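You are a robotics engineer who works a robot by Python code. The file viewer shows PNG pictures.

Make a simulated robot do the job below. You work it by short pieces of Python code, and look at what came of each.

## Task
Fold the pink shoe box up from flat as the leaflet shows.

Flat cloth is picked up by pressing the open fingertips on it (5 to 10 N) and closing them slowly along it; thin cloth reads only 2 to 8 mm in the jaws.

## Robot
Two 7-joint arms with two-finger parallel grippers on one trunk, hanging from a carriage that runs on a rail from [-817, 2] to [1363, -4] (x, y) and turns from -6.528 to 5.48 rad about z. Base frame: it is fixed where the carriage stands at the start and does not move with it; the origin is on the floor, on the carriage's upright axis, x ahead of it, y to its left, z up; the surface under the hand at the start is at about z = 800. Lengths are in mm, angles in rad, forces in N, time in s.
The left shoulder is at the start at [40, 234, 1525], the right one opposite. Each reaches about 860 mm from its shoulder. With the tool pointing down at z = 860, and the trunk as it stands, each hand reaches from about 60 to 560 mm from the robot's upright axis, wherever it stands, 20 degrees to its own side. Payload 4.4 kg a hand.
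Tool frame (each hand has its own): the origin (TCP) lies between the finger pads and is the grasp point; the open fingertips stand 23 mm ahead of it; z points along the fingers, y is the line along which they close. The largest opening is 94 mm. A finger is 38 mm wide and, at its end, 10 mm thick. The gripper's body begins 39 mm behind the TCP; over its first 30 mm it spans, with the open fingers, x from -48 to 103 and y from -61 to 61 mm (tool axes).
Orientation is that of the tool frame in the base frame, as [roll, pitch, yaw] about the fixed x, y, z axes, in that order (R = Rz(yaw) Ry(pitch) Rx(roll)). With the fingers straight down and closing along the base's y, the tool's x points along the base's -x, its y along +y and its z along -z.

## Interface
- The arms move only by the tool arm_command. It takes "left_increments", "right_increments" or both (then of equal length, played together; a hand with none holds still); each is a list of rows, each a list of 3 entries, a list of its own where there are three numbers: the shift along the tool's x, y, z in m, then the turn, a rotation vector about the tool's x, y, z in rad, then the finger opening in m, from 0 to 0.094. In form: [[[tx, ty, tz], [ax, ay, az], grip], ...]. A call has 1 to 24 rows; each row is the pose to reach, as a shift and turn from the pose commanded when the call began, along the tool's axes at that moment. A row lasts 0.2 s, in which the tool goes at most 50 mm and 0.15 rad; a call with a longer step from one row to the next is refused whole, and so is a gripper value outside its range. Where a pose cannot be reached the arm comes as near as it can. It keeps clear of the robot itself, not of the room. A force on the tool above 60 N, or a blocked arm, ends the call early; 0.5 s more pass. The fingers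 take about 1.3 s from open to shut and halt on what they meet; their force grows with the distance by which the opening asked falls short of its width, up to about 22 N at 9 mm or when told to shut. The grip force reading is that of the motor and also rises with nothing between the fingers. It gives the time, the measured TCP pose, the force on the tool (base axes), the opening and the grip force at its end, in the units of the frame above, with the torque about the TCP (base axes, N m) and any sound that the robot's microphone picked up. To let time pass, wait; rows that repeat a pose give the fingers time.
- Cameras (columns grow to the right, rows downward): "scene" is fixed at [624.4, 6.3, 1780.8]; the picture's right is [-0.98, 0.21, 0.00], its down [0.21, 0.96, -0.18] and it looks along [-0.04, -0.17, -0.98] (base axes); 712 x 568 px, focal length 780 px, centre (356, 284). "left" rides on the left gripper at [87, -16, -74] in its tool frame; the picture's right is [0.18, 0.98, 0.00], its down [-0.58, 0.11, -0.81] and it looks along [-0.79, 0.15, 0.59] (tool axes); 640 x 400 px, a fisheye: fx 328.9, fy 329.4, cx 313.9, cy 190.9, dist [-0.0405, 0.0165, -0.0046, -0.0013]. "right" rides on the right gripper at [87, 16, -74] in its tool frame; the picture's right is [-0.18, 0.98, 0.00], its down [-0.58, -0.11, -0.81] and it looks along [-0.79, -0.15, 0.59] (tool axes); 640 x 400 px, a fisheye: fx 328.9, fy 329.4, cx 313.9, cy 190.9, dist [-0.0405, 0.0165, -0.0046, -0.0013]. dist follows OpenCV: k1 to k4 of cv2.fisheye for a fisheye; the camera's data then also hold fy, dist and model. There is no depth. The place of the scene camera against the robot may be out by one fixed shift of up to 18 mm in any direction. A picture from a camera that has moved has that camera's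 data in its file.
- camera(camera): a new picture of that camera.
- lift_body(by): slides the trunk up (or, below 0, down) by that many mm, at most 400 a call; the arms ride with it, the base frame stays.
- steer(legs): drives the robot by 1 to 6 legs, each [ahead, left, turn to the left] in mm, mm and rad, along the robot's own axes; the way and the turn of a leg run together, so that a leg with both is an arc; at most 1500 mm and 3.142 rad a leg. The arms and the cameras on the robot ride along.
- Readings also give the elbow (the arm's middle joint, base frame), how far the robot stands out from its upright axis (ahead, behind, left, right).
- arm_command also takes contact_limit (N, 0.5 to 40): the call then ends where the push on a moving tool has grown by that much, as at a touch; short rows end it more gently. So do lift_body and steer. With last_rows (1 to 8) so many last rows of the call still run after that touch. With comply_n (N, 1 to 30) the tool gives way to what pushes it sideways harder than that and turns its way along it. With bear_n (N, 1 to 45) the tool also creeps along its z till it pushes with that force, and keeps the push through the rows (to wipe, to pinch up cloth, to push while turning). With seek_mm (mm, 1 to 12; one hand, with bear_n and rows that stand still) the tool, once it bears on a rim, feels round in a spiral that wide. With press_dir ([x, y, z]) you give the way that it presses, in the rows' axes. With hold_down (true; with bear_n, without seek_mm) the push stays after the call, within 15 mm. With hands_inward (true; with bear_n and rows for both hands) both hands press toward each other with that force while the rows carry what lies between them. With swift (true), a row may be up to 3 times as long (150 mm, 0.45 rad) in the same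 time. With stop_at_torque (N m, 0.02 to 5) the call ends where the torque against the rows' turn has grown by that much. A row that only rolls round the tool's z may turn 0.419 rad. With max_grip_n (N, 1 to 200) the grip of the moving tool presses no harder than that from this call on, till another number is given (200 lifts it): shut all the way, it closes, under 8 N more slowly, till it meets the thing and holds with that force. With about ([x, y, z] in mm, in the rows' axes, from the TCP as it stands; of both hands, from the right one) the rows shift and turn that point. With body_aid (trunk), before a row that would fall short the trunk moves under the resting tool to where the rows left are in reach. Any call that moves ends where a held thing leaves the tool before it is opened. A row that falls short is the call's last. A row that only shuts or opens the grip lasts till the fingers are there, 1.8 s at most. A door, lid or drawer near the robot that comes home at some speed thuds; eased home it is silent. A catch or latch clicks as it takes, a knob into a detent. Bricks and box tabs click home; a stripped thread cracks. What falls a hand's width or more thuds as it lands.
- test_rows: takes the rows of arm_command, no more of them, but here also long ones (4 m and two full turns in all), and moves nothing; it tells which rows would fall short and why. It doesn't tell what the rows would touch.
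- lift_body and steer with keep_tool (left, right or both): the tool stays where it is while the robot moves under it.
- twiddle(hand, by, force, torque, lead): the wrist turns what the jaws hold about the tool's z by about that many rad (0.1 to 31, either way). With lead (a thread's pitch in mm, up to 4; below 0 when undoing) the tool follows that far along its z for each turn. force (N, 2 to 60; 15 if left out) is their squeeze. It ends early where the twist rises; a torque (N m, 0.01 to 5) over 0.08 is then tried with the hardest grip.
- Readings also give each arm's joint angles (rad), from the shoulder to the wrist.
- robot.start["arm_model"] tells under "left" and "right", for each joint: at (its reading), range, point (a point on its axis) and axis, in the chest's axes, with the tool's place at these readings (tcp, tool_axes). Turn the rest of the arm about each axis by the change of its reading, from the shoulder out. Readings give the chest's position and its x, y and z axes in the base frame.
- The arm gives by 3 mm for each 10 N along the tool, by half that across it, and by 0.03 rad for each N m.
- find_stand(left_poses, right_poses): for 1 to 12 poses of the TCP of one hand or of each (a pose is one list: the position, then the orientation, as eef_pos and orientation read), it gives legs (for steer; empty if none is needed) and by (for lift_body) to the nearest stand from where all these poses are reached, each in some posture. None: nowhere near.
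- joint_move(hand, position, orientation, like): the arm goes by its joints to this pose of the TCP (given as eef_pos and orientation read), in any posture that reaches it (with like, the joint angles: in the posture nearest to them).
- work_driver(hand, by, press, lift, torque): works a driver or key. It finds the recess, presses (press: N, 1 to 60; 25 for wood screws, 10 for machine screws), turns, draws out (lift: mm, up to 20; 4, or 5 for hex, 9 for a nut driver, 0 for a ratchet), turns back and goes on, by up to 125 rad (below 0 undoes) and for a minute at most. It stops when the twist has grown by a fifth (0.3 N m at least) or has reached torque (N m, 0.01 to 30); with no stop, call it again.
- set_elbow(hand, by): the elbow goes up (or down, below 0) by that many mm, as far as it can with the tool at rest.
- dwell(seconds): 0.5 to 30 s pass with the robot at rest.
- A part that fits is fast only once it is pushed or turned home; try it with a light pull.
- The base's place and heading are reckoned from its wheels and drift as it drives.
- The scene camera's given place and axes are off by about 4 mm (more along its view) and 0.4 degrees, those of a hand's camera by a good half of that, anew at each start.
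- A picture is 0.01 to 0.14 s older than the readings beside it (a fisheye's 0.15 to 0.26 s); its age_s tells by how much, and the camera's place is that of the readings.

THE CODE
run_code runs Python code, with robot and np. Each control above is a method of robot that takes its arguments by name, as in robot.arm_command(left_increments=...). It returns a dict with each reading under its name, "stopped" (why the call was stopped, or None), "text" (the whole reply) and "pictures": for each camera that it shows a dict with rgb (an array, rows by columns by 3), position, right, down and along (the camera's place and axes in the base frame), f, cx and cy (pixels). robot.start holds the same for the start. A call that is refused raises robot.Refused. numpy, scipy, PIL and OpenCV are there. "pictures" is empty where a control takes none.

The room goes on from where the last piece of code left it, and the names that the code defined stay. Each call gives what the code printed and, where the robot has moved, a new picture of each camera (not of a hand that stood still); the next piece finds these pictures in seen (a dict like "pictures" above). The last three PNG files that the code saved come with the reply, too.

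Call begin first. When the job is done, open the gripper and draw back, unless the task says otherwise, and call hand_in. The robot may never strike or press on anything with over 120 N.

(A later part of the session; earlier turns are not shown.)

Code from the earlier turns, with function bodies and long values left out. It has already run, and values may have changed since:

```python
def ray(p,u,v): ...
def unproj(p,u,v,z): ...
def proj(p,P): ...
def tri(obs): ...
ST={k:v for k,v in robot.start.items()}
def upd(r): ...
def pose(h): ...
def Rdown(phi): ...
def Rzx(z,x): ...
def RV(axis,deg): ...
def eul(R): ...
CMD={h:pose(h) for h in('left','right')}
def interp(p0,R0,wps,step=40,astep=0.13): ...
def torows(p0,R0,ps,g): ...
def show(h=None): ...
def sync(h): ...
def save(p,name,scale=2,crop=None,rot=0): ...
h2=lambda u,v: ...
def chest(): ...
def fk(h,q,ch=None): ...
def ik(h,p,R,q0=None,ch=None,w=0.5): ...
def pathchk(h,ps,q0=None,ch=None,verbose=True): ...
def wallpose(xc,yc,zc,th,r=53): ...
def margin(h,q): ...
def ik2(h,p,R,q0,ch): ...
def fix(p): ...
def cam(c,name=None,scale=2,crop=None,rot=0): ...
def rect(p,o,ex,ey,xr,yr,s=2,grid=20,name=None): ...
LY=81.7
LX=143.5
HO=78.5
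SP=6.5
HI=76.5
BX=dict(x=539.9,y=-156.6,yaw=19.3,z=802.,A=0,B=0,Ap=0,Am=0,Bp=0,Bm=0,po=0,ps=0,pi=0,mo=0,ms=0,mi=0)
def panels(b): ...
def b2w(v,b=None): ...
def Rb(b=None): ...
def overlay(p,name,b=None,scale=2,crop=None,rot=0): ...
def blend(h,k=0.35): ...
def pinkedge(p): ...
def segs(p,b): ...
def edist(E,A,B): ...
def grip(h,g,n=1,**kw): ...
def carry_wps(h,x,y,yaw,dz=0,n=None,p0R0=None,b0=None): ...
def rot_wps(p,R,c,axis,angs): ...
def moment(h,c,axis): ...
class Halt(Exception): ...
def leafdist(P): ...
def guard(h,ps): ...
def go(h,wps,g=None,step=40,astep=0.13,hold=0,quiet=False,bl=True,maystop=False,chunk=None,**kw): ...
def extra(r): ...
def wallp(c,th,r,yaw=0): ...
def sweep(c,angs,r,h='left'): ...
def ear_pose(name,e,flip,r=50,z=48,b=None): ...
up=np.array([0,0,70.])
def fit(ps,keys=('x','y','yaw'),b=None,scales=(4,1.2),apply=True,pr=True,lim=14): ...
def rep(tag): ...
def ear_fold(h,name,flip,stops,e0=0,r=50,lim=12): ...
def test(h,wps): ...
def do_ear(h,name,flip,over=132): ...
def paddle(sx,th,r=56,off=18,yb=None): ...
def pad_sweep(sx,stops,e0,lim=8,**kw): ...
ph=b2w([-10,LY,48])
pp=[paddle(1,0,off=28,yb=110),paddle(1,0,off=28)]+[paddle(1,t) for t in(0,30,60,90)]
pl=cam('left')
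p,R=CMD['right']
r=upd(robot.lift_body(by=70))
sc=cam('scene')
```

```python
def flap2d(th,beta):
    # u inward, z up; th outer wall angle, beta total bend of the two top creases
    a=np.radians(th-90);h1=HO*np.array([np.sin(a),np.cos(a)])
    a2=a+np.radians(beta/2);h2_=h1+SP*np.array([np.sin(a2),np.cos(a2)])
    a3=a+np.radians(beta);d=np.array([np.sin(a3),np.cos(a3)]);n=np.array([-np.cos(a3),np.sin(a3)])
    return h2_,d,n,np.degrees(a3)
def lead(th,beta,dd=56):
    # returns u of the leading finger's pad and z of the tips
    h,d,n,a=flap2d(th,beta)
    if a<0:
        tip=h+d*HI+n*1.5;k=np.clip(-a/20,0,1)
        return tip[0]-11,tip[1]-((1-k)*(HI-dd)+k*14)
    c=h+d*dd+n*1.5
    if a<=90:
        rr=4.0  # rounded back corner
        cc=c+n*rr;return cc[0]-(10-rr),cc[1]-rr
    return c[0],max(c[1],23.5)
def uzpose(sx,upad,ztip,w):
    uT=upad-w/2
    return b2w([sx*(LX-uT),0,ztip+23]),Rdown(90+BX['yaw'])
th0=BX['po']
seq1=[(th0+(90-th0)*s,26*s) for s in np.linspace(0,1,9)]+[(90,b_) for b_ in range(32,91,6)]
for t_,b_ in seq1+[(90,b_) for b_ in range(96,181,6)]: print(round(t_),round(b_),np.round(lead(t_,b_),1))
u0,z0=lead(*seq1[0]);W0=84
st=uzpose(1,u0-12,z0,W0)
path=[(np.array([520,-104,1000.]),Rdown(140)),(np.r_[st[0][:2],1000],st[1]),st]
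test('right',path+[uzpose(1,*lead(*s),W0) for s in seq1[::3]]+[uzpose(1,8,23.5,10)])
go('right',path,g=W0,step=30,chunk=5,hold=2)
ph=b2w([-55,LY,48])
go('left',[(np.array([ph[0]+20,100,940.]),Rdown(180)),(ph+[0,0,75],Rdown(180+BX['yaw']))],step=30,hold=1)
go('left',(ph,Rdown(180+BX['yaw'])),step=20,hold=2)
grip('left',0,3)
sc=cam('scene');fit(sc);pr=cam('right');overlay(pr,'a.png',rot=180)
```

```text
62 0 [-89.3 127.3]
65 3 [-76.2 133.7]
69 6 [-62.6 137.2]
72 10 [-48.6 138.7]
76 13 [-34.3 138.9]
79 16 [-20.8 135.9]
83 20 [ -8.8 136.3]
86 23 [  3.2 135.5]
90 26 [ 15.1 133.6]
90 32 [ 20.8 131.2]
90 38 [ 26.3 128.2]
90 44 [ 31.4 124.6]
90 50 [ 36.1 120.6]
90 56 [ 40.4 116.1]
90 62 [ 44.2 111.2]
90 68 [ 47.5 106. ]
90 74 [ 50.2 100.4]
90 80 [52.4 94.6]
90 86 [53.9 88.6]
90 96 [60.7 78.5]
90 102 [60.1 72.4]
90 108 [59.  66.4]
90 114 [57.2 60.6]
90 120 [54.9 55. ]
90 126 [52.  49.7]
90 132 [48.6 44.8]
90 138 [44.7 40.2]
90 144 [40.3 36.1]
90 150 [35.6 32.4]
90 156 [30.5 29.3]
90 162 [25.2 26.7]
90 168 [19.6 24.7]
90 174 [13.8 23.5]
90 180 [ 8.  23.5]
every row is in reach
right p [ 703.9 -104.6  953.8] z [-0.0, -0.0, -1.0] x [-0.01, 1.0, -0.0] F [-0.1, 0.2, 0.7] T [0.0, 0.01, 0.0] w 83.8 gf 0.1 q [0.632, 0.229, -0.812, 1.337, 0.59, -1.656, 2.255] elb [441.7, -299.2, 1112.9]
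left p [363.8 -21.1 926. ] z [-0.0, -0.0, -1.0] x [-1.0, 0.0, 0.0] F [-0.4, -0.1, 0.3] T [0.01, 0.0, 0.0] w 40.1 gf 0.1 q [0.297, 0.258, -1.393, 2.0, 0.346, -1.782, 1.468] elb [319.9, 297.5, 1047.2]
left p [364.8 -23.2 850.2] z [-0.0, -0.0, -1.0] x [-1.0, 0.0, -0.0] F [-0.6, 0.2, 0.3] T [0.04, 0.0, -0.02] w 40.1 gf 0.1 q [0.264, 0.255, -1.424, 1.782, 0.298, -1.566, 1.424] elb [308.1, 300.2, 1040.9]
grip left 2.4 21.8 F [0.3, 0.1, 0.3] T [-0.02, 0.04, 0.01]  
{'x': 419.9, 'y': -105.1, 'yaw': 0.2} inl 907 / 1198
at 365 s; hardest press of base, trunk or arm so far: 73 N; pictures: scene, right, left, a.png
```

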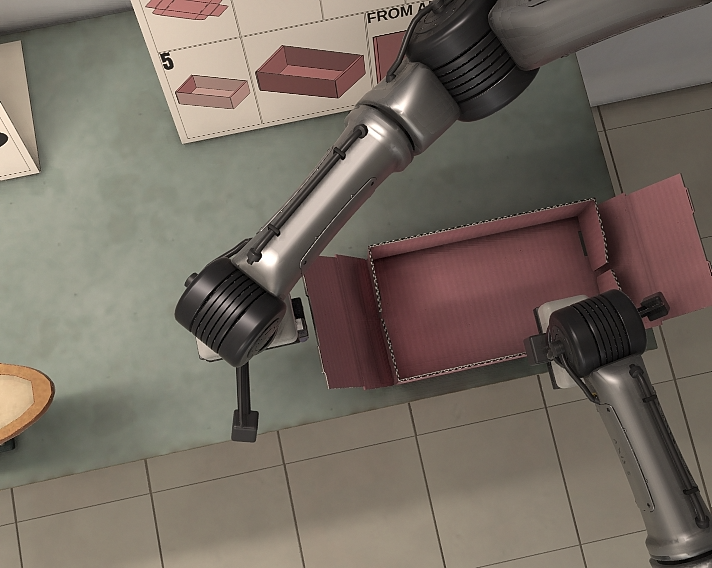

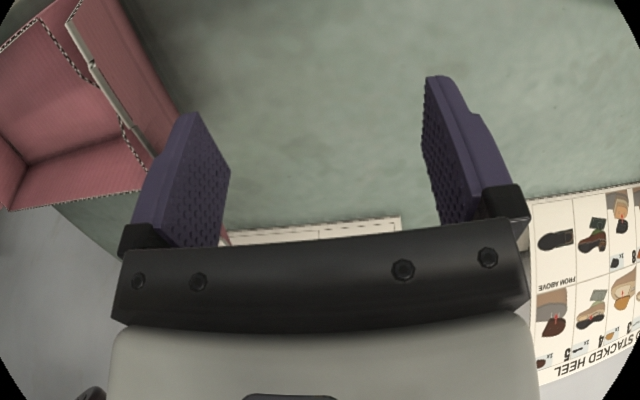

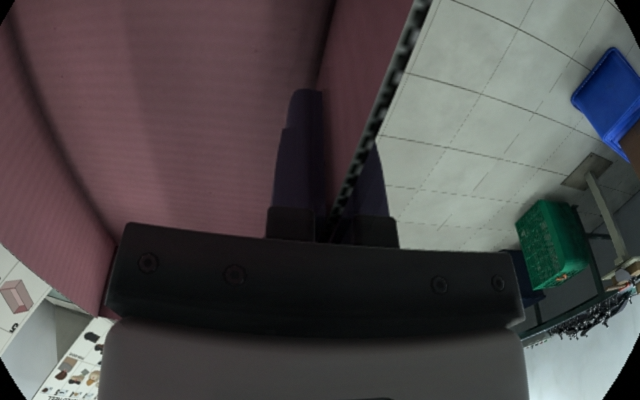

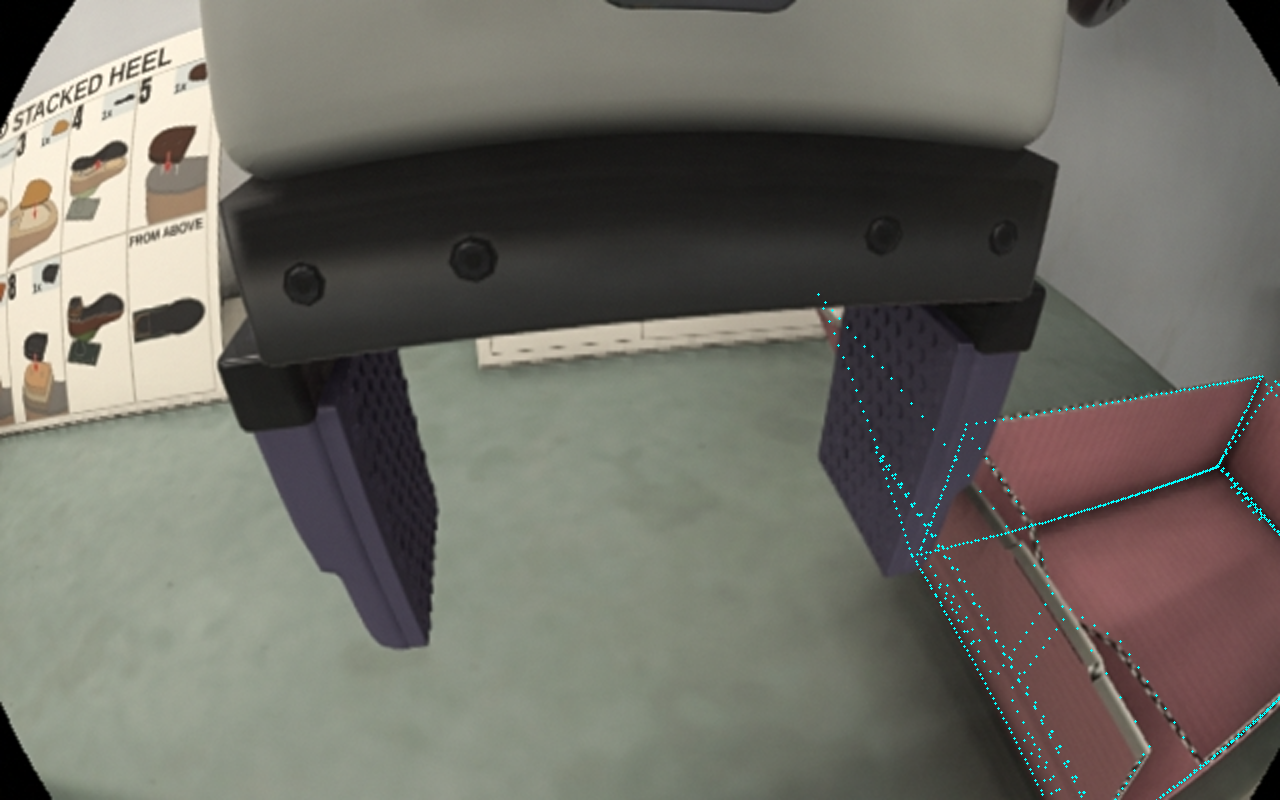

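```python
def roll(sx,seq,w,lim=12,tag=None,du=0,dz=0):
    wps=[]
    for s in seq:
        u,z=lead(*s);wps.append(uzpose(sx,u+du,z+dz,w))
    go('right',wps,step=5,bl=False,hold=2,quiet=True)
    rep(tag or np.round(seq[-1]))
    if np.linalg.norm(ST['right_ft_force'])>lim: raise Halt('force')
roll(1,seq1[:5],W0)
roll(1,seq1[5:9],W0)
BX.update(po=90,ps=13,pi=13);pr=cam('right');overlay(pr,'a.png',rot=180)
roll(1,[(90,b_) for b_ in range(32,63,6)],W0)
BX.update(po=90,ps=31,pi=31);pr=cam('right');overlay(pr,'b.png',rot=180)
```

```text
[76. 13.] R [ 638.5 -102.7  966.8] [0.6, -0.6, -0.2] [0.0, 0.0, 0.01] L [364.7 -23.2 850.3] [0.1, -0.1, 0.4] [0.0, -0.04, 0.02] elb [401.9, -325.2, 1093.8]
[90. 26.] R [ 592.3 -103.1  960.9] [1.4, -0.4, -0.5] [-0.01, -0.09, 0.0] L [364.4 -23.1 850.5] [-2.2, 0.5, 0.6] [-0.02, -0.08, -0.06] elb [371.1, -341.9, 1077.9]
[90 62] R [ 561.6 -103.9  939.5] [2.2, -0.6, 0.8] [0.02, -0.05, 0.01] L [364.5 -23.1 850.3] [-2.2, -0.3, 0.4] [-0.06, 0.01, -0.08] elb [348.8, -346.7, 1071.8]
at 374 s; hardest press of base, trunk or arm so far: 73 N; pictures: scene, right, a.png, b.png
```

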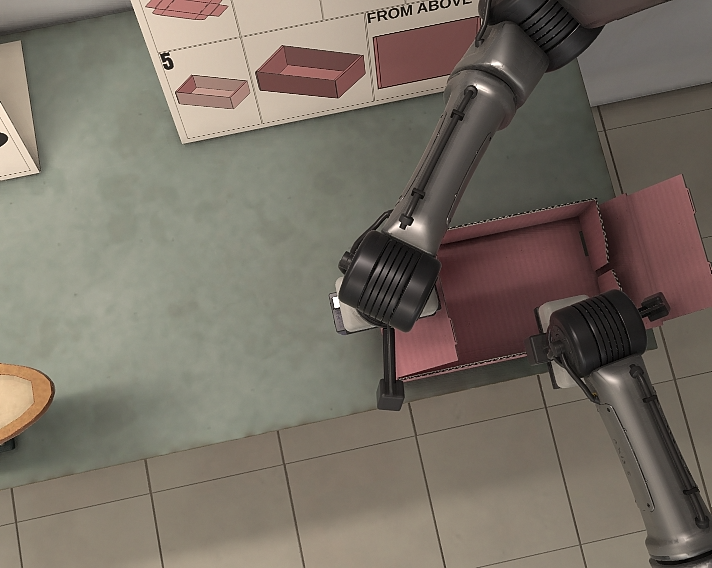

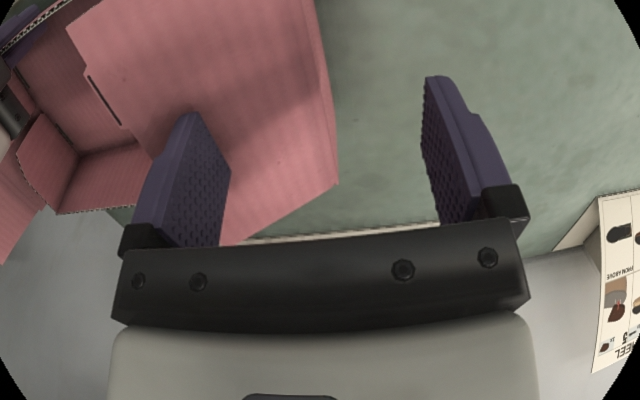

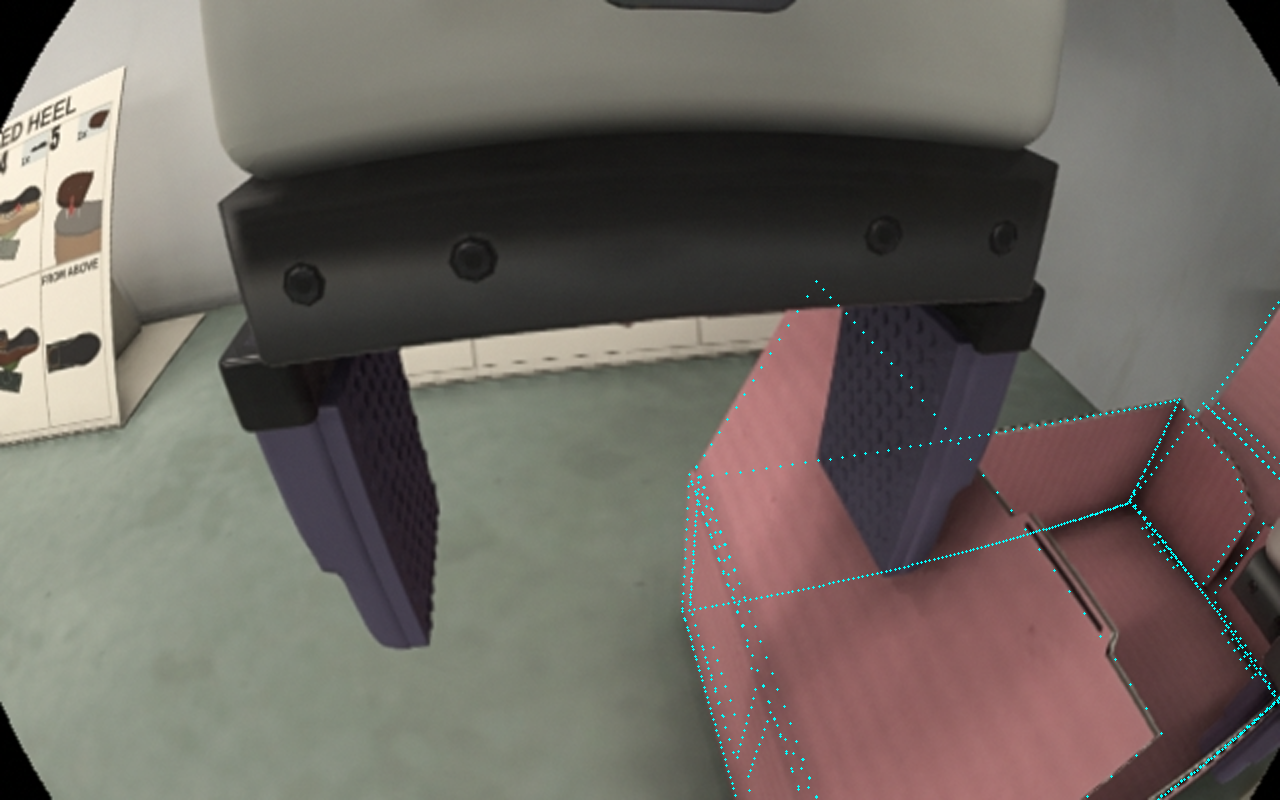

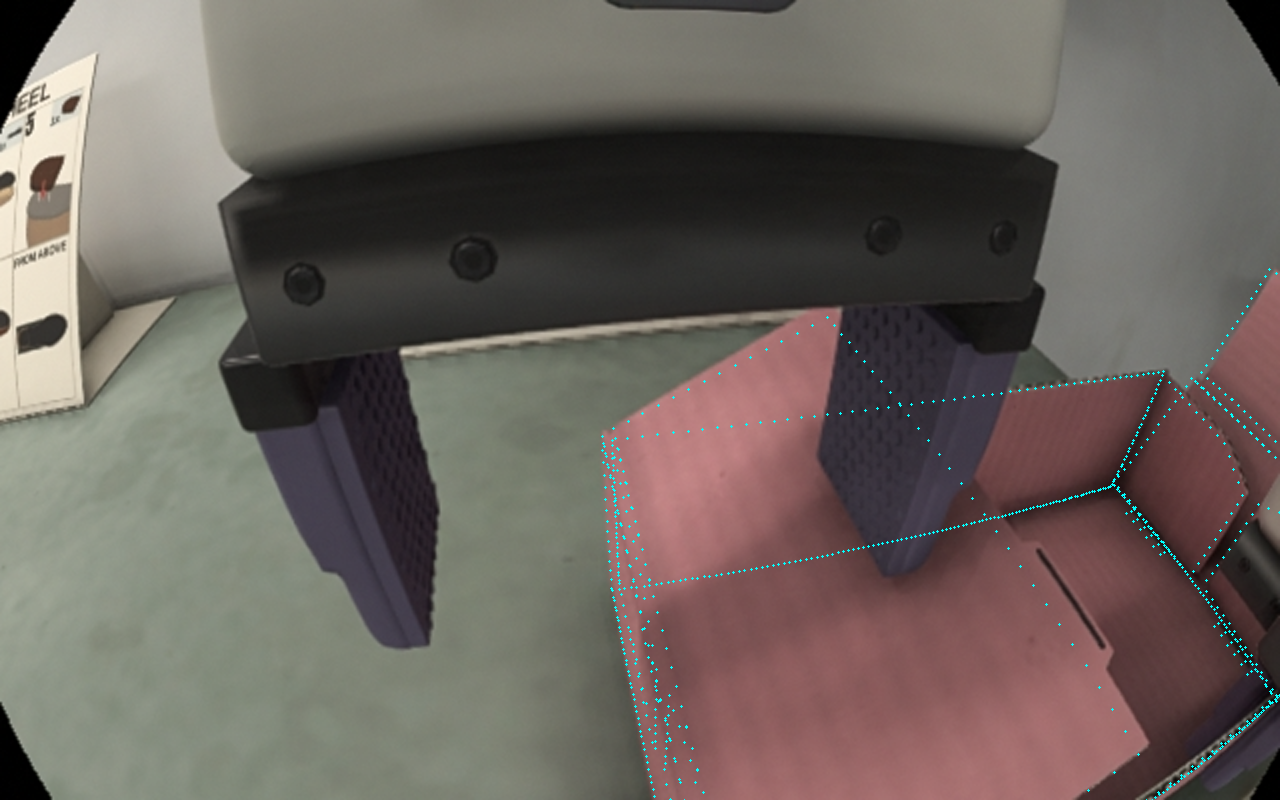

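```python
roll(1,[(90,b_) for b_ in (68,74,80,86)],W0)
BX.update(ps=43,pi=43);pr=cam('right');overlay(pr,'a.png',rot=180)
roll(1,[(90,b_) for b_ in (96,102)],W0)
roll(1,[(90,b_) for b_ in (108,114)],W0,lim=8)
BX.update(ps=57,pi=57);pr=cam('right');overlay(pr,'b.png',rot=180)
```

```text
[90 86] R [ 551.7 -105.   915.9] [0.5, -0.5, 1.4] [0.04, 0.09, -0.01] L [364.7 -23.3 850.3] [-0.9, 0.8, 0.3] [-0.03, -0.03, -0.18] elb [337.0, -349.5, 1064.9]
[ 90 102] R [ 545.1 -102.5  899.4] [0.6, -0.2, 2.5] [0.04, 0.08, 0.03] L [364.6 -23.2 850.3] [0.2, 0.5, 0.2] [-0.02, -0.03, -0.09] elb [327.3, -347.4, 1063.3]
[ 90 114] R [ 548.8 -101.2  887. ] [-0.3, -0.9, 1.0] [-0.01, 0.08, 0.0] L [364.8 -23.3 850.3] [1.0, 1.3, -0.7] [-0.02, 0.03, 0.01] elb [330.6, -345.0, 1061.5]
at 379 s; hardest press of base, trunk or arm so far: 73 N; pictures: scene, right, a.png, b.png
```

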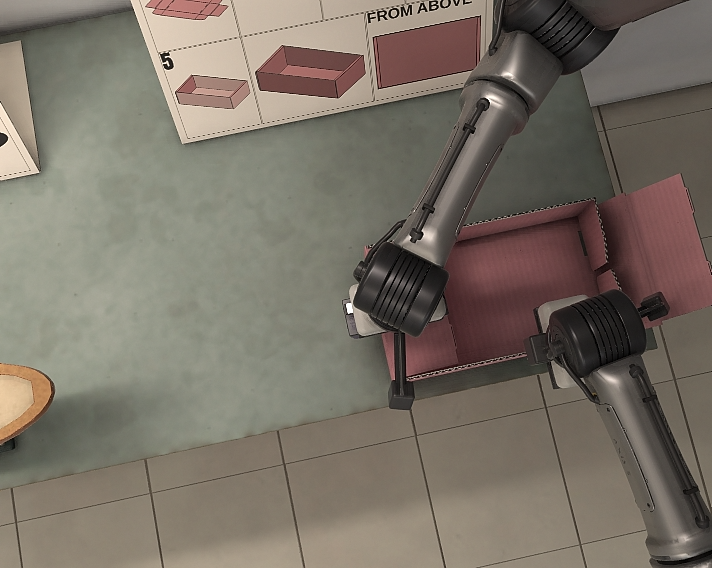

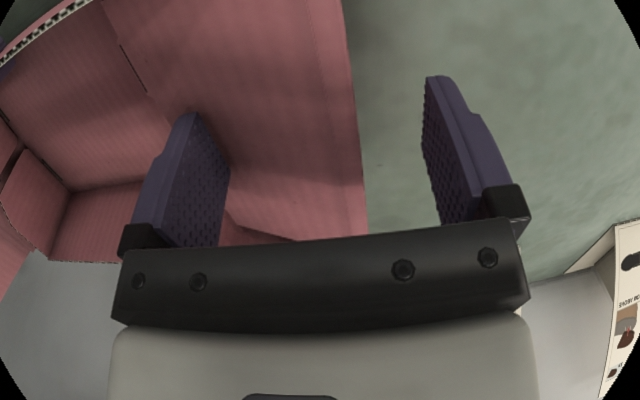

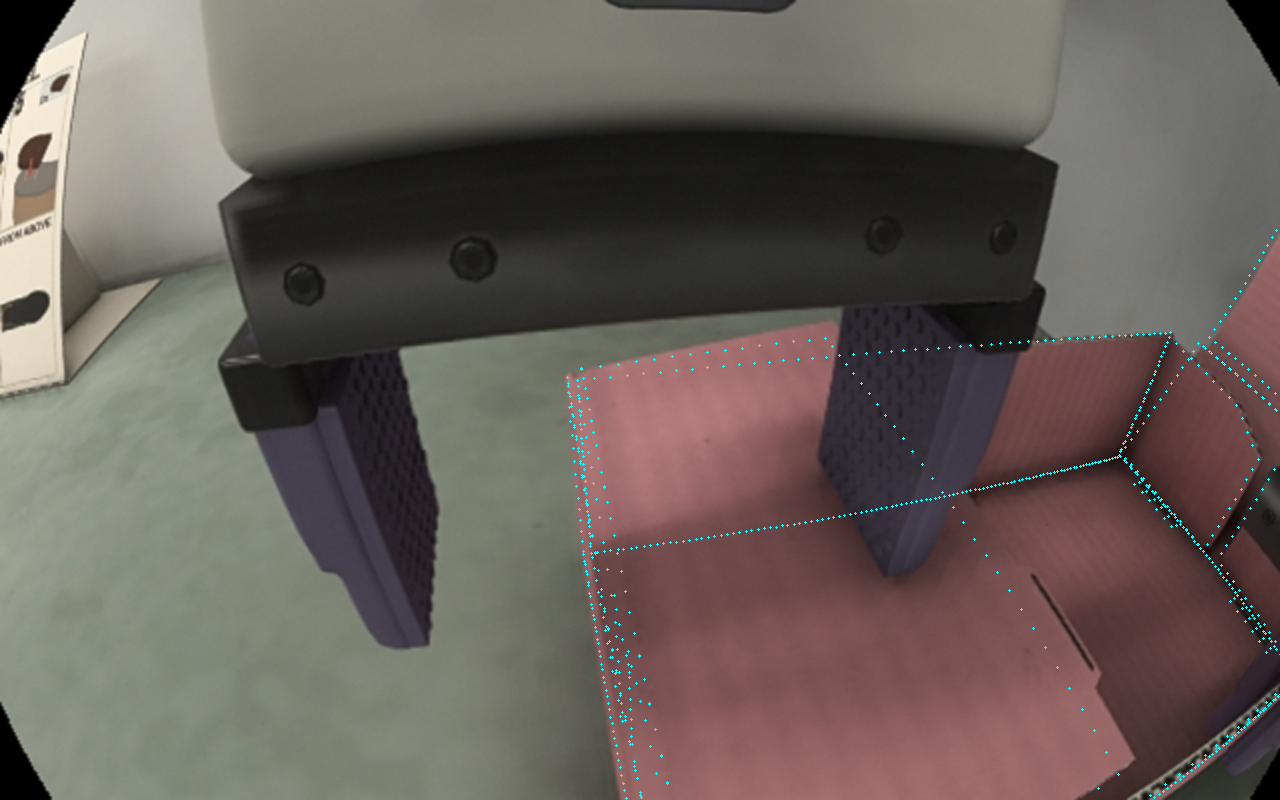

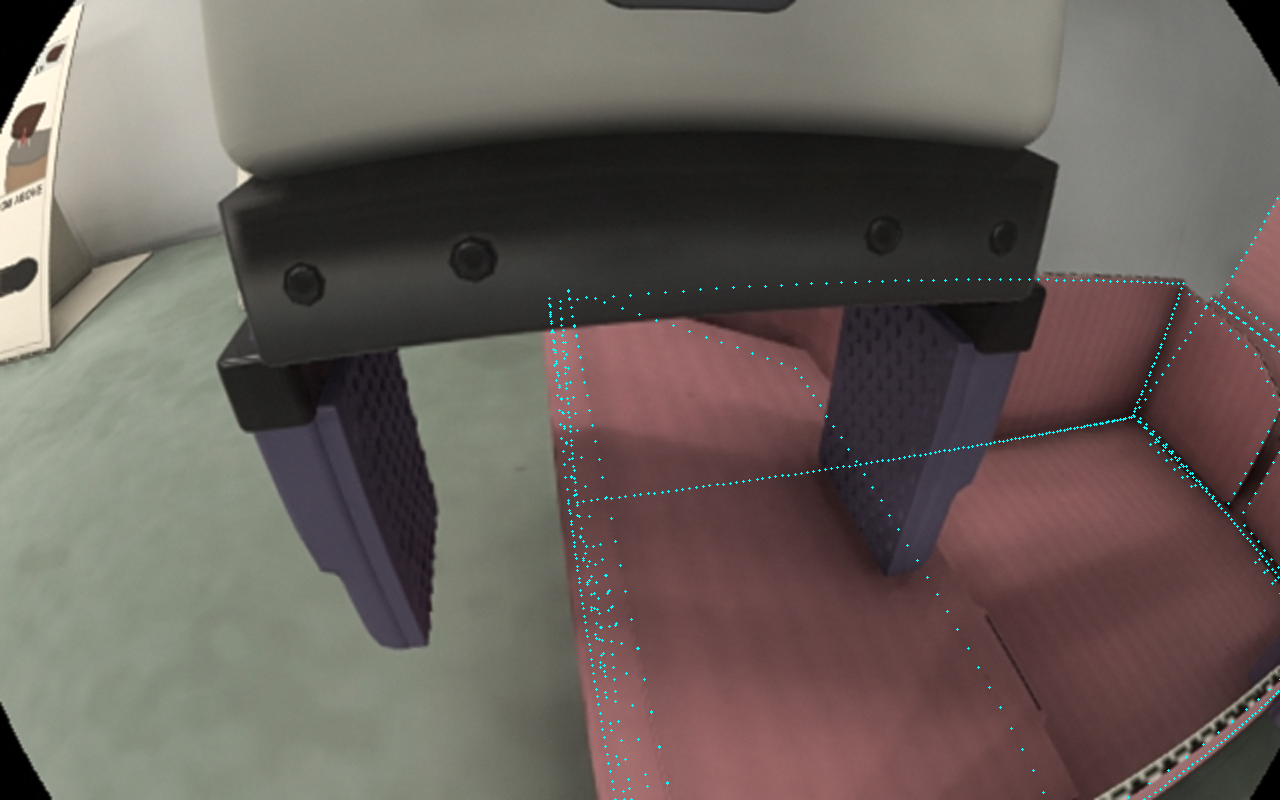

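```python
def squeeze(sx,seq,lim=14):
    for b_,w_ in seq:
        u,z=lead(90,b_)
        r=go('right',uzpose(sx,u,z,w_),g=w_,step=3,bl=False,hold=3,quiet=True)
        rep(b_);print('   w',ST['right_gripper_width'],'gf',ST['right_gripper_force'])
        if np.linalg.norm(ST['right_ft_force'])>lim: raise Halt('force')
squeeze(1,[(120,70),(126,60),(132,53),(141,46),(150,39)])
BX.update(ps=75,pi=75);pr=cam('right');overlay(pr,'a.png',rot=180)
```

```text
120 R [ 543.2 -102.6  882.6] [0.4, 0.7, 1.2] [0.0, 0.08, -0.04] L [364.8 -23.3 850.3] [0.3, -0.1, 0.3] [-0.03, 0.02, 0.02] elb [325.0, -348.1, 1061.4]
   w 70.0 gf 0.3
126 R [ 541.8 -103.1  876.2] [-0.8, -0.5, 1.2] [0.01, 0.05, 0.0] L [364.9 -23.3 850.3] [1.4, 0.4, 0.7] [-0.07, 0.04, 0.01] elb [326.2, -346.7, 1058.9]
   w 60.2 gf 0.0
132 R [ 542.2 -102.3  872.1] [-1.8, -0.2, 1.9] [-0.02, 0.08, 0.01] L [365.  -23.4 850.3] [1.6, -0.6, -0.5] [-0.04, 0.03, 0.05] elb [325.9, -342.2, 1060.2]
   w 53.8 gf 0.6
141 R [ 543.7 -103.6  865.4] [-0.4, -0.1, 1.9] [-0.03, 0.08, 0.0] L [364.8 -23.3 850.3] [0.5, -0.4, 0.1] [-0.05, -0.02, 0.01] elb [322.8, -343.5, 1058.8]
   w 45.9 gf 0.5
150 R [ 547.4 -103.8  859.1] [-2.0, 0.0, 1.8] [-0.03, 0.11, -0.03] L [364.8 -23.3 850.3] [0.8, 0.3, -0.4] [-0.05, 0.01, 0.03] elb [325.6, -338.7, 1060.8]
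   w 39.3 gf 0.6
at 385 s; hardest press of base, trunk or arm so far: 73 N; pictures: scene, right, a.png
```

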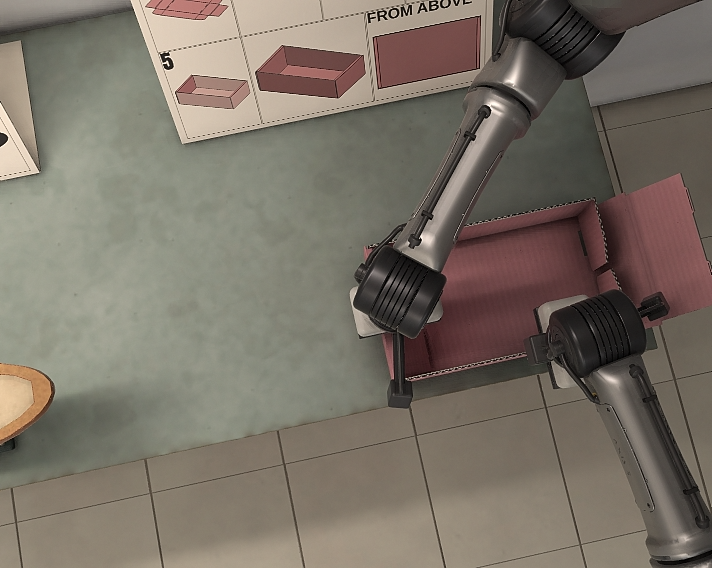

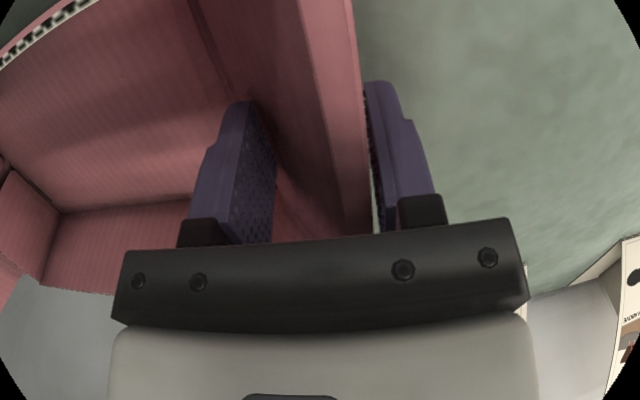

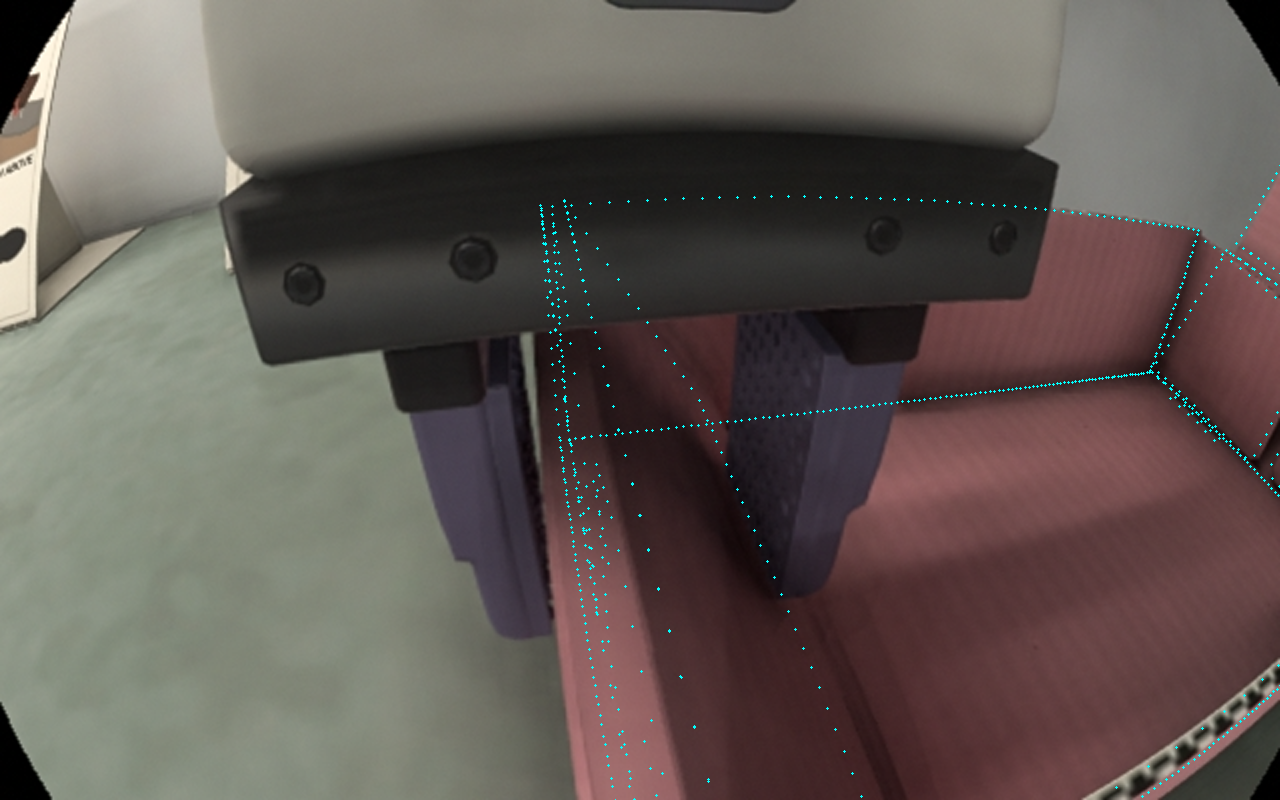

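```python
squeeze(1,[(159,31)])
grip('left',14,2)
squeeze(1,[(165,25),(171,19.5),(176,14),(180,9)])
pr=cam('right','a.png',rot=180)
```

```text
159 R [ 551.5 -104.4  855.3] [-2.0, -0.5, 0.4] [0.0, 0.09, -0.02] L [365.3 -23.3 850.3] [2.7, -0.7, -0.5] [-0.05, 0.04, 0.07] elb [326.8, -336.6, 1063.3]
   w 31.7 gf 0.7
grip left 14.5 0.0 F [0.1, -0.2, 0.0] T [0.0, -0.01, 0.02]  
165 R [ 554.  -103.4  853.6] [0.2, -0.3, 1.6] [0.01, 0.1, -0.03] L [364.9 -23.5 850.3] [-0.4, 0.3, -0.1] [0.01, -0.03, 0.01] elb [327.5, -332.9, 1059.6]
   w 25.3 gf 1.2
171 R [ 556.  -103.   853.6] [-4.5, 0.6, 7.0] [-0.04, 0.3, 0.02] L [364.4 -23.4 850.1] [-0.8, -0.4, -0.5] [0.0, 0.01, -0.01] elb [332.7, -333.5, 1061.2]
   w 24.2 gf 11.1
176 R [ 556.8 -104.4  851. ] [-4.1, -0.2, 9.3] [0.0, 0.49, 0.02] L [364.3 -23.7 850.1] [-0.4, -0.1, -0.6] [0.0, 0.02, 0.01] elb [334.4, -331.8, 1059.5]
   w 23.4 gf 20.1
180 R [ 559.2 -103.7  851.6] [-2.7, 0.1, 9.6] [0.03, 0.54, -0.02] L [364.5 -23.5 850.2] [0.1, 0.6, -0.2] [-0.04, -0.01, -0.01] elb [334.7, -333.7, 1060.5]
   w 23.2 gf 19.6
at 391 s; hardest press of base, trunk or arm so far: 73 N; pictures: scene, right, left, a.png
```

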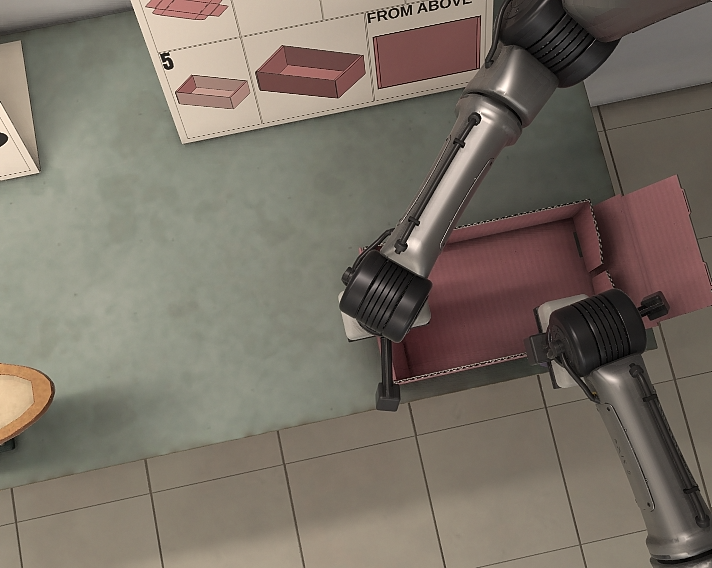

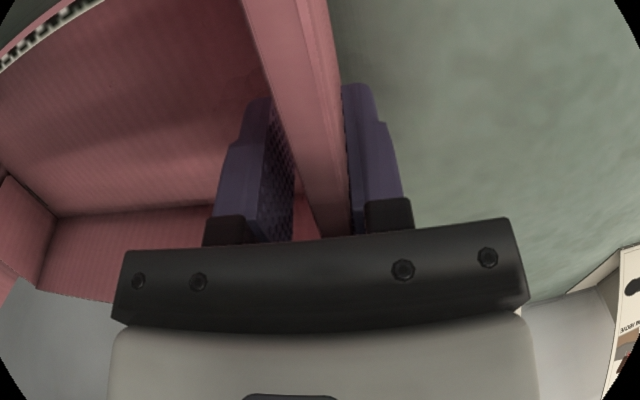

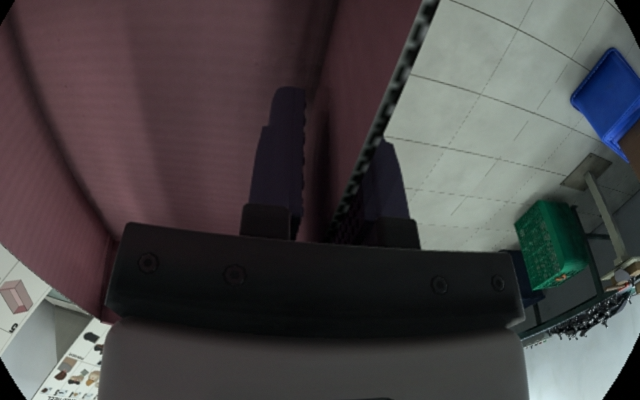

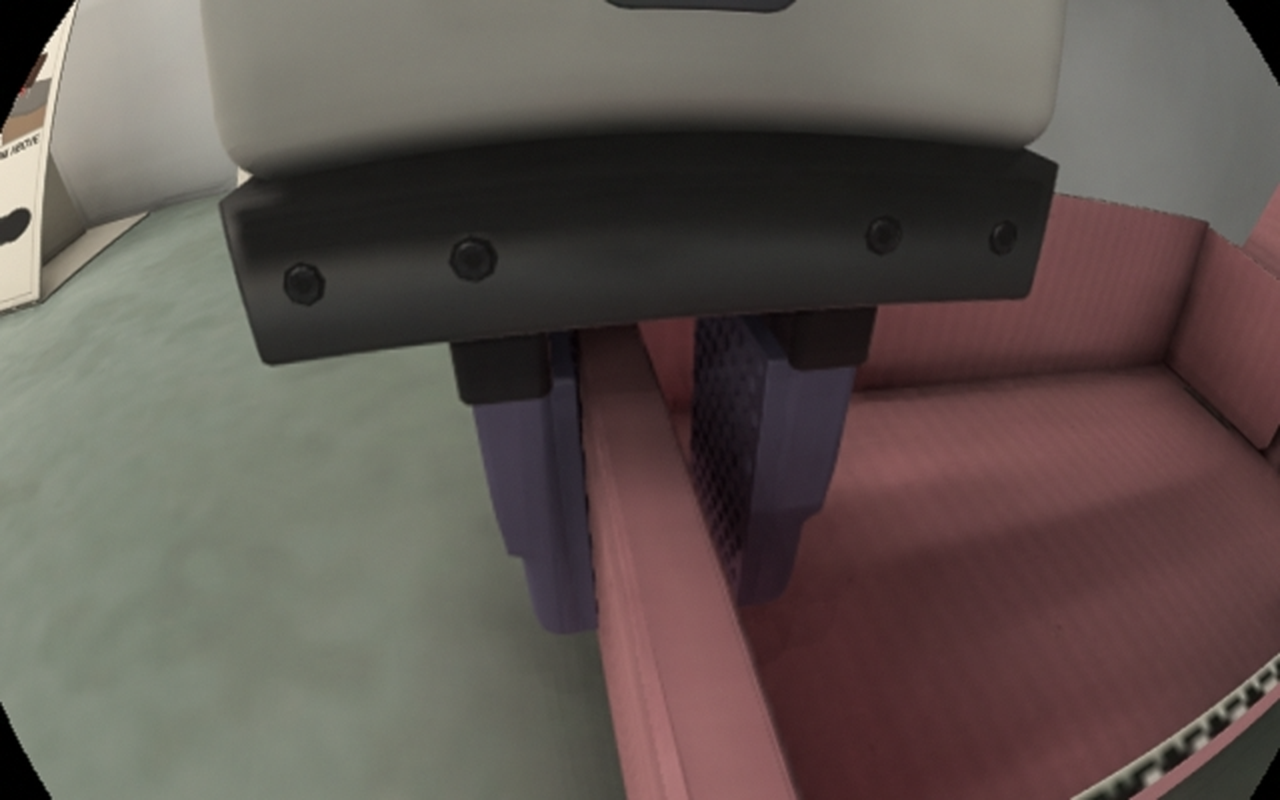

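```python
p0,R0=CMD['right'];print(p0)
for dz in(1.5,3,4.5,6):
    r=go('right',(p0+[-1.5,0,dz],R0),g=0,bl=False,hold=4,quiet=True)
    print(dz,pose('right')[0],ST['right_ft_force'],ST['right_ft_torque'],'w',ST['right_gripper_width'],ST['right_gripper_force'])
    if ST['right_gripper_width']<14 or ST['right_ft_force'][2]<-1.5: break
print(r['text'])
pr=cam('right','a.png',rot=180)
```

```text
[ 559.9 -104.5  848.5]
1.5 [ 558.6 -103.8  853.6] [2.3, 0.0, 2.0] [0.01, 0.57, 0.03] w 22.7 19.5
3 [ 557.8 -104.3  854.2] [0.0, 1.3, 0.6] [0.16, 0.43, -0.07] w 22.6 18.7
4.5 [ 558.9 -103.1  853.5] [0.9, -0.2, 1.0] [-0.02, 0.38, 0.0] w 21.5 21.0
6 [ 557.9 -103.1  855.5] [-0.6, 0.0, 1.1] [0.08, 0.41, -0.05] w 21.2 20.0
clock: 395.6
left_eef_pos: [364.9, -23.3, 850.3]
left_orientation: [-3.139, 0.0, -3.138]
left_ft_force: [-0.2, -0.9, 0.0]
left_mean force: [0.25, -0.12, -0.23]
left_ft_torque: [-0.01, 0.03, 0.02]
left_gripper_width: 14.5
left_gripper_force: 0.0
left_joint angles: [0.262, 0.253, -1.422, 1.782, 0.297, -1.567, 1.426]
left_elbow: [309.3, 296.3, 1042.8]
right_eef_pos: [557.9, -103.1, 855.5]
right_orientation: [-3.127, 0.001, 1.572]
right_ft_force: [-0.6, 0.0, 1.1]
right_mean force: [0.9, -0.11, 0.84]
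right_ft_torque: [0.08, 0.41, -0.05]
right_gripper_width: 21.2
right_gripper_force: 20.0
right_joint angles: [0.304, 0.333, -0.894, 1.583, 0.454, -1.536, 2.402]
right_elbow: [333.0, -335.2, 1059.2]
right joints allow a turn about the tool's z of: [1.222, -6.283]
trunk travel left (down, up): [-536.0, 234.0]
robot x, y, heading: [163.7, -2.4, -0.005]
stands out: [450.0, 94.0, 357.0, 415.0]
chest position: [164.8, 0.3, 1400.6]
chest axes: [[1.0, -0.0013, 0.0001], [0.0013, 1.0, 0.0], [-0.0001, 0.0, 1.0]]
hardest press of base, trunk or arm so far: 73 N
stops so far: 3
at 396 s; hardest press of base, trunk or arm so far: 73 N; pictures: scene, right, a.png
```

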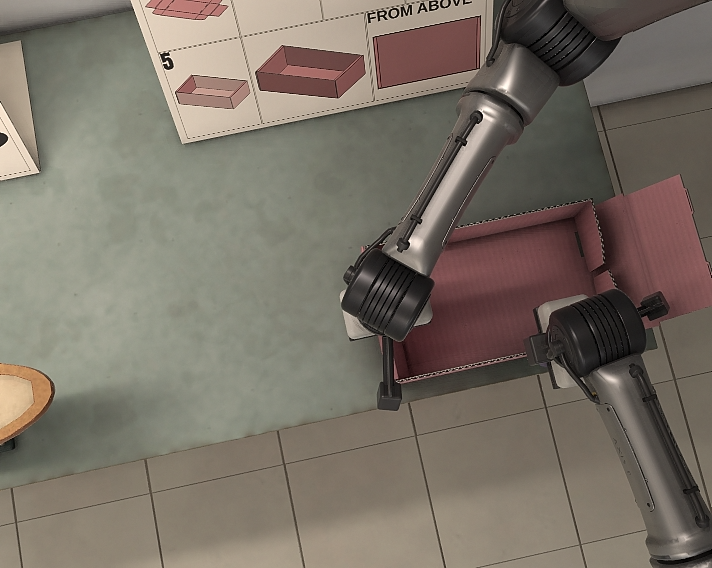

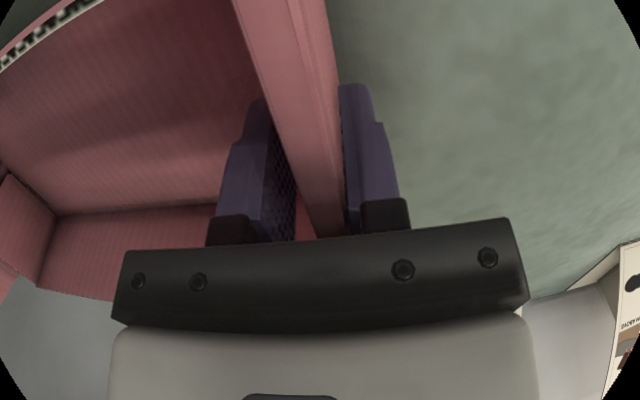

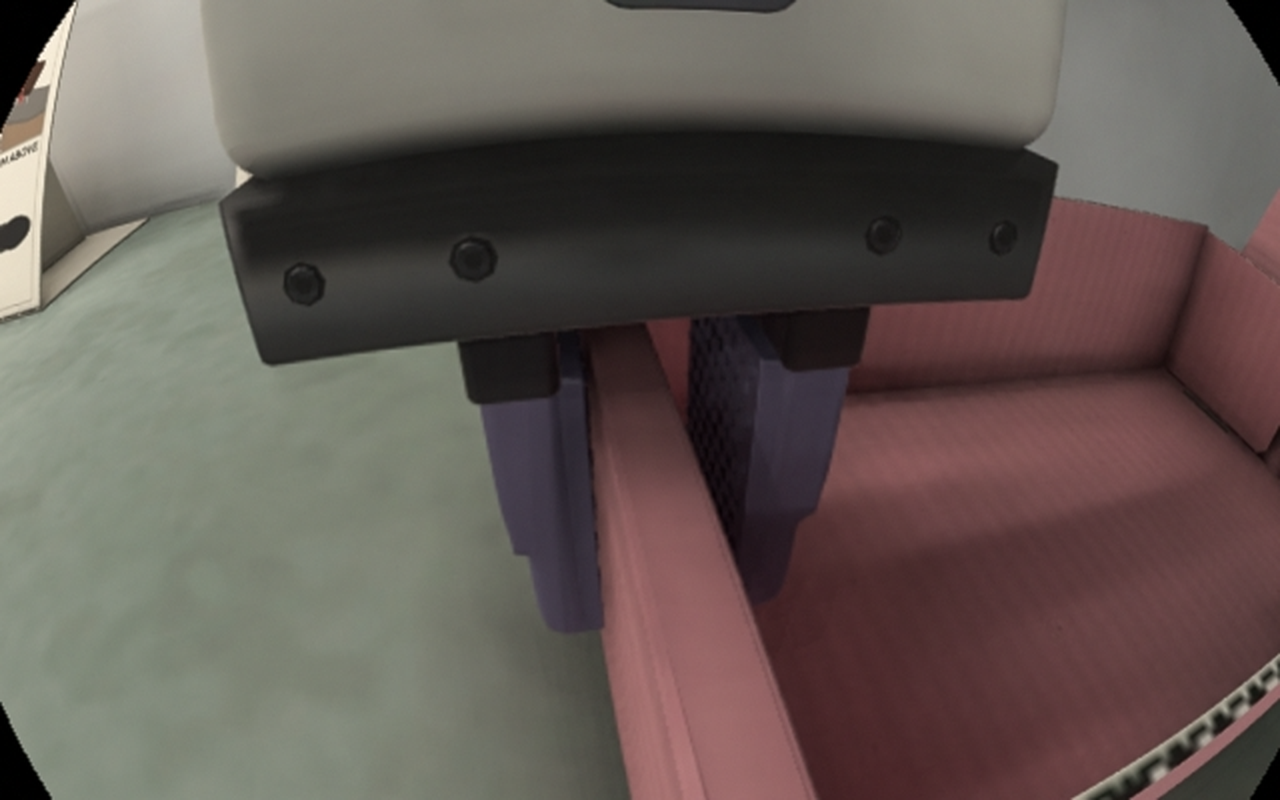

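```python
p1=p0+[-1.5,0,2]
for i in range(4):
    w_=ST['right_gripper_width']
    r=go('right',(p1,R0),g=w_+3.5,bl=False,hold=3,quiet=True)
    print(' open',ST['right_gripper_width'],ST['right_ft_force'],ST['right_ft_torque'])
    r=go('right',(p1,R0),g=0,bl=False,hold=5,quiet=True)
    print(i,pose('right')[0],ST['right_ft_force'],ST['right_ft_torque'],'w',ST['right_gripper_width'],ST['right_gripper_force'])
    if ST['right_gripper_width']<13: break
pr=cam('right','a.png',rot=180)
```

```text
open 23.4 [0.6, 0.3, 0.1] [-0.03, 0.11, 0.02]
0 [ 557.7 -104.1  851. ] [0.8, -0.6, 2.0] [0.21, 0.38, 0.07] w 20.0 18.8
 open 23.8 [-1.3, -0.1, 0.3] [-0.01, 0.1, 0.03]
1 [ 558.1 -104.3  851.8] [0.4, -0.1, 2.0] [0.13, 0.5, 0.01] w 19.8 20.1
 open 22.4 [1.3, -0.2, 0.5] [0.04, 0.13, -0.01]
2 [ 558.9 -103.1  852.2] [0.2, 0.0, 0.7] [-0.14, 0.37, -0.07] w 19.7 17.6
 open 22.5 [-0.9, 0.0, 1.1] [-0.08, 0.11, -0.03]
3 [ 558.4 -103.5  852.4] [1.0, -0.4, 2.9] [0.05, 0.35, 0.03] w 18.8 19.4
at 406 s; hardest press of base, trunk or arm so far: 73 N; pictures: scene, right, a.png
```

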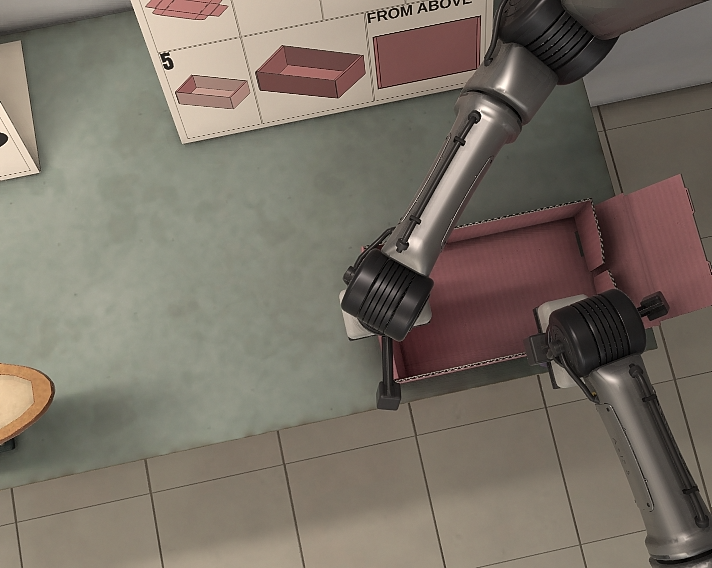

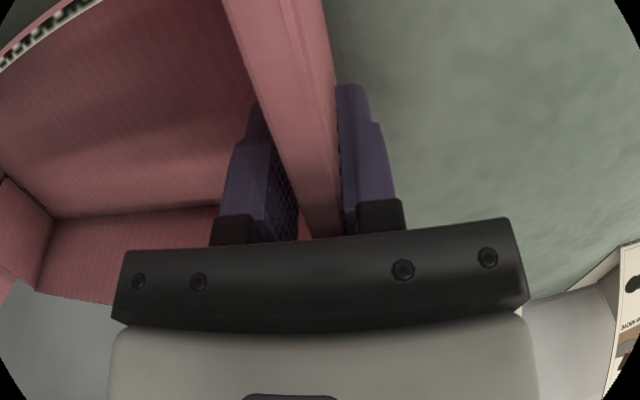

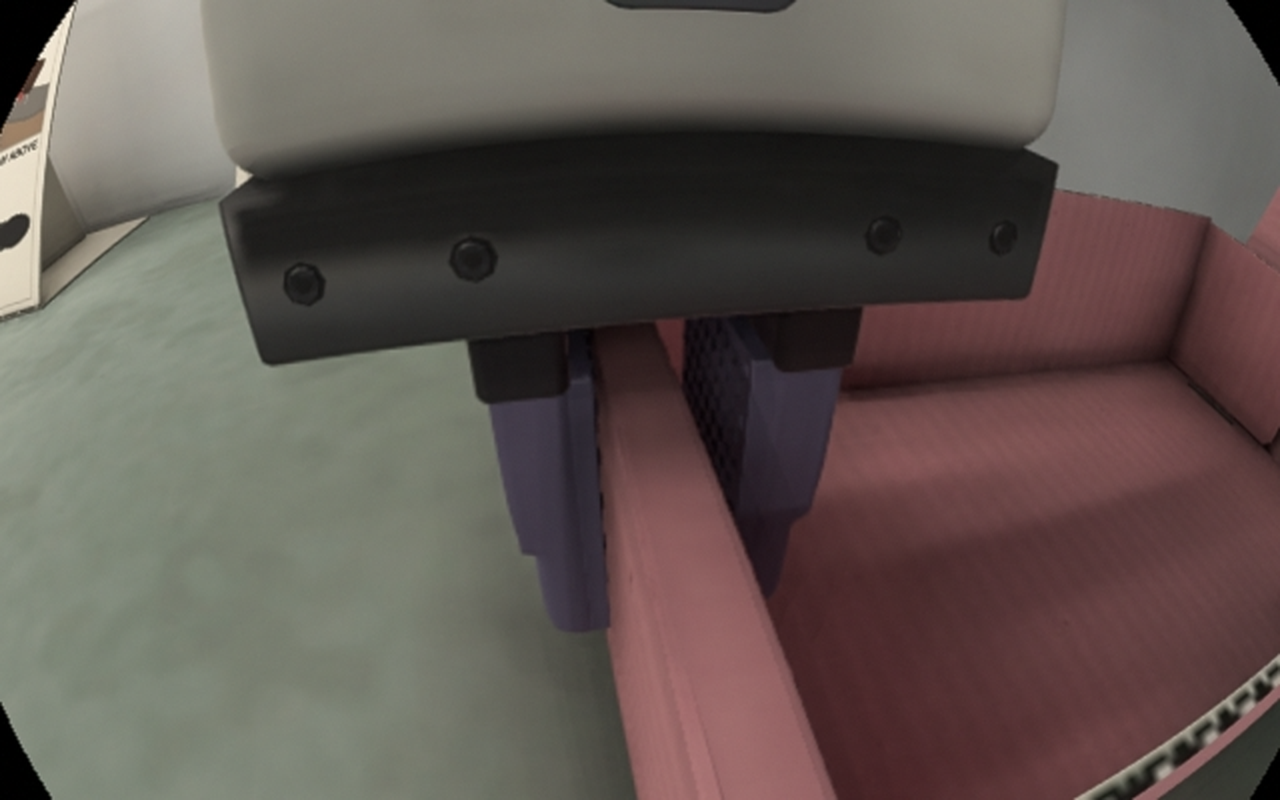

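```python
grip('left',40,2)
p,R=CMD['left']
go('left',[(p+up,R),(np.array([390,-60,920.]),Rdown(175))],step=25,g=94,hold=2)
pl=cam('left','a.png',scale=4,crop=(160,20,480,250),rot=180)
sc=cam('scene');fit(sc,apply=False)
```

```text
grip left 40.5 0.1 F [0.5, -0.3, -0.4] T [0.04, 0.0, -0.05]  
left p [390.1 -60.8 920.4] z [-0.01, 0.0, -1.0] x [-1.0, 0.09, 0.01] F [0.3, -0.1, 0.4] T [-0.04, 0.0, 0.01] w 94.4 gf 0.1 q [0.354, 0.154, -1.389, 1.861, 0.387, -1.763, 1.37] elb [339.0, 261.6, 1049.2]
{'x': 420.1, 'y': -105.2, 'yaw': 0.3} inl 645 / 906
at 409 s; hardest press of base, trunk or arm so far: 73 N; pictures: scene, left, a.png
```

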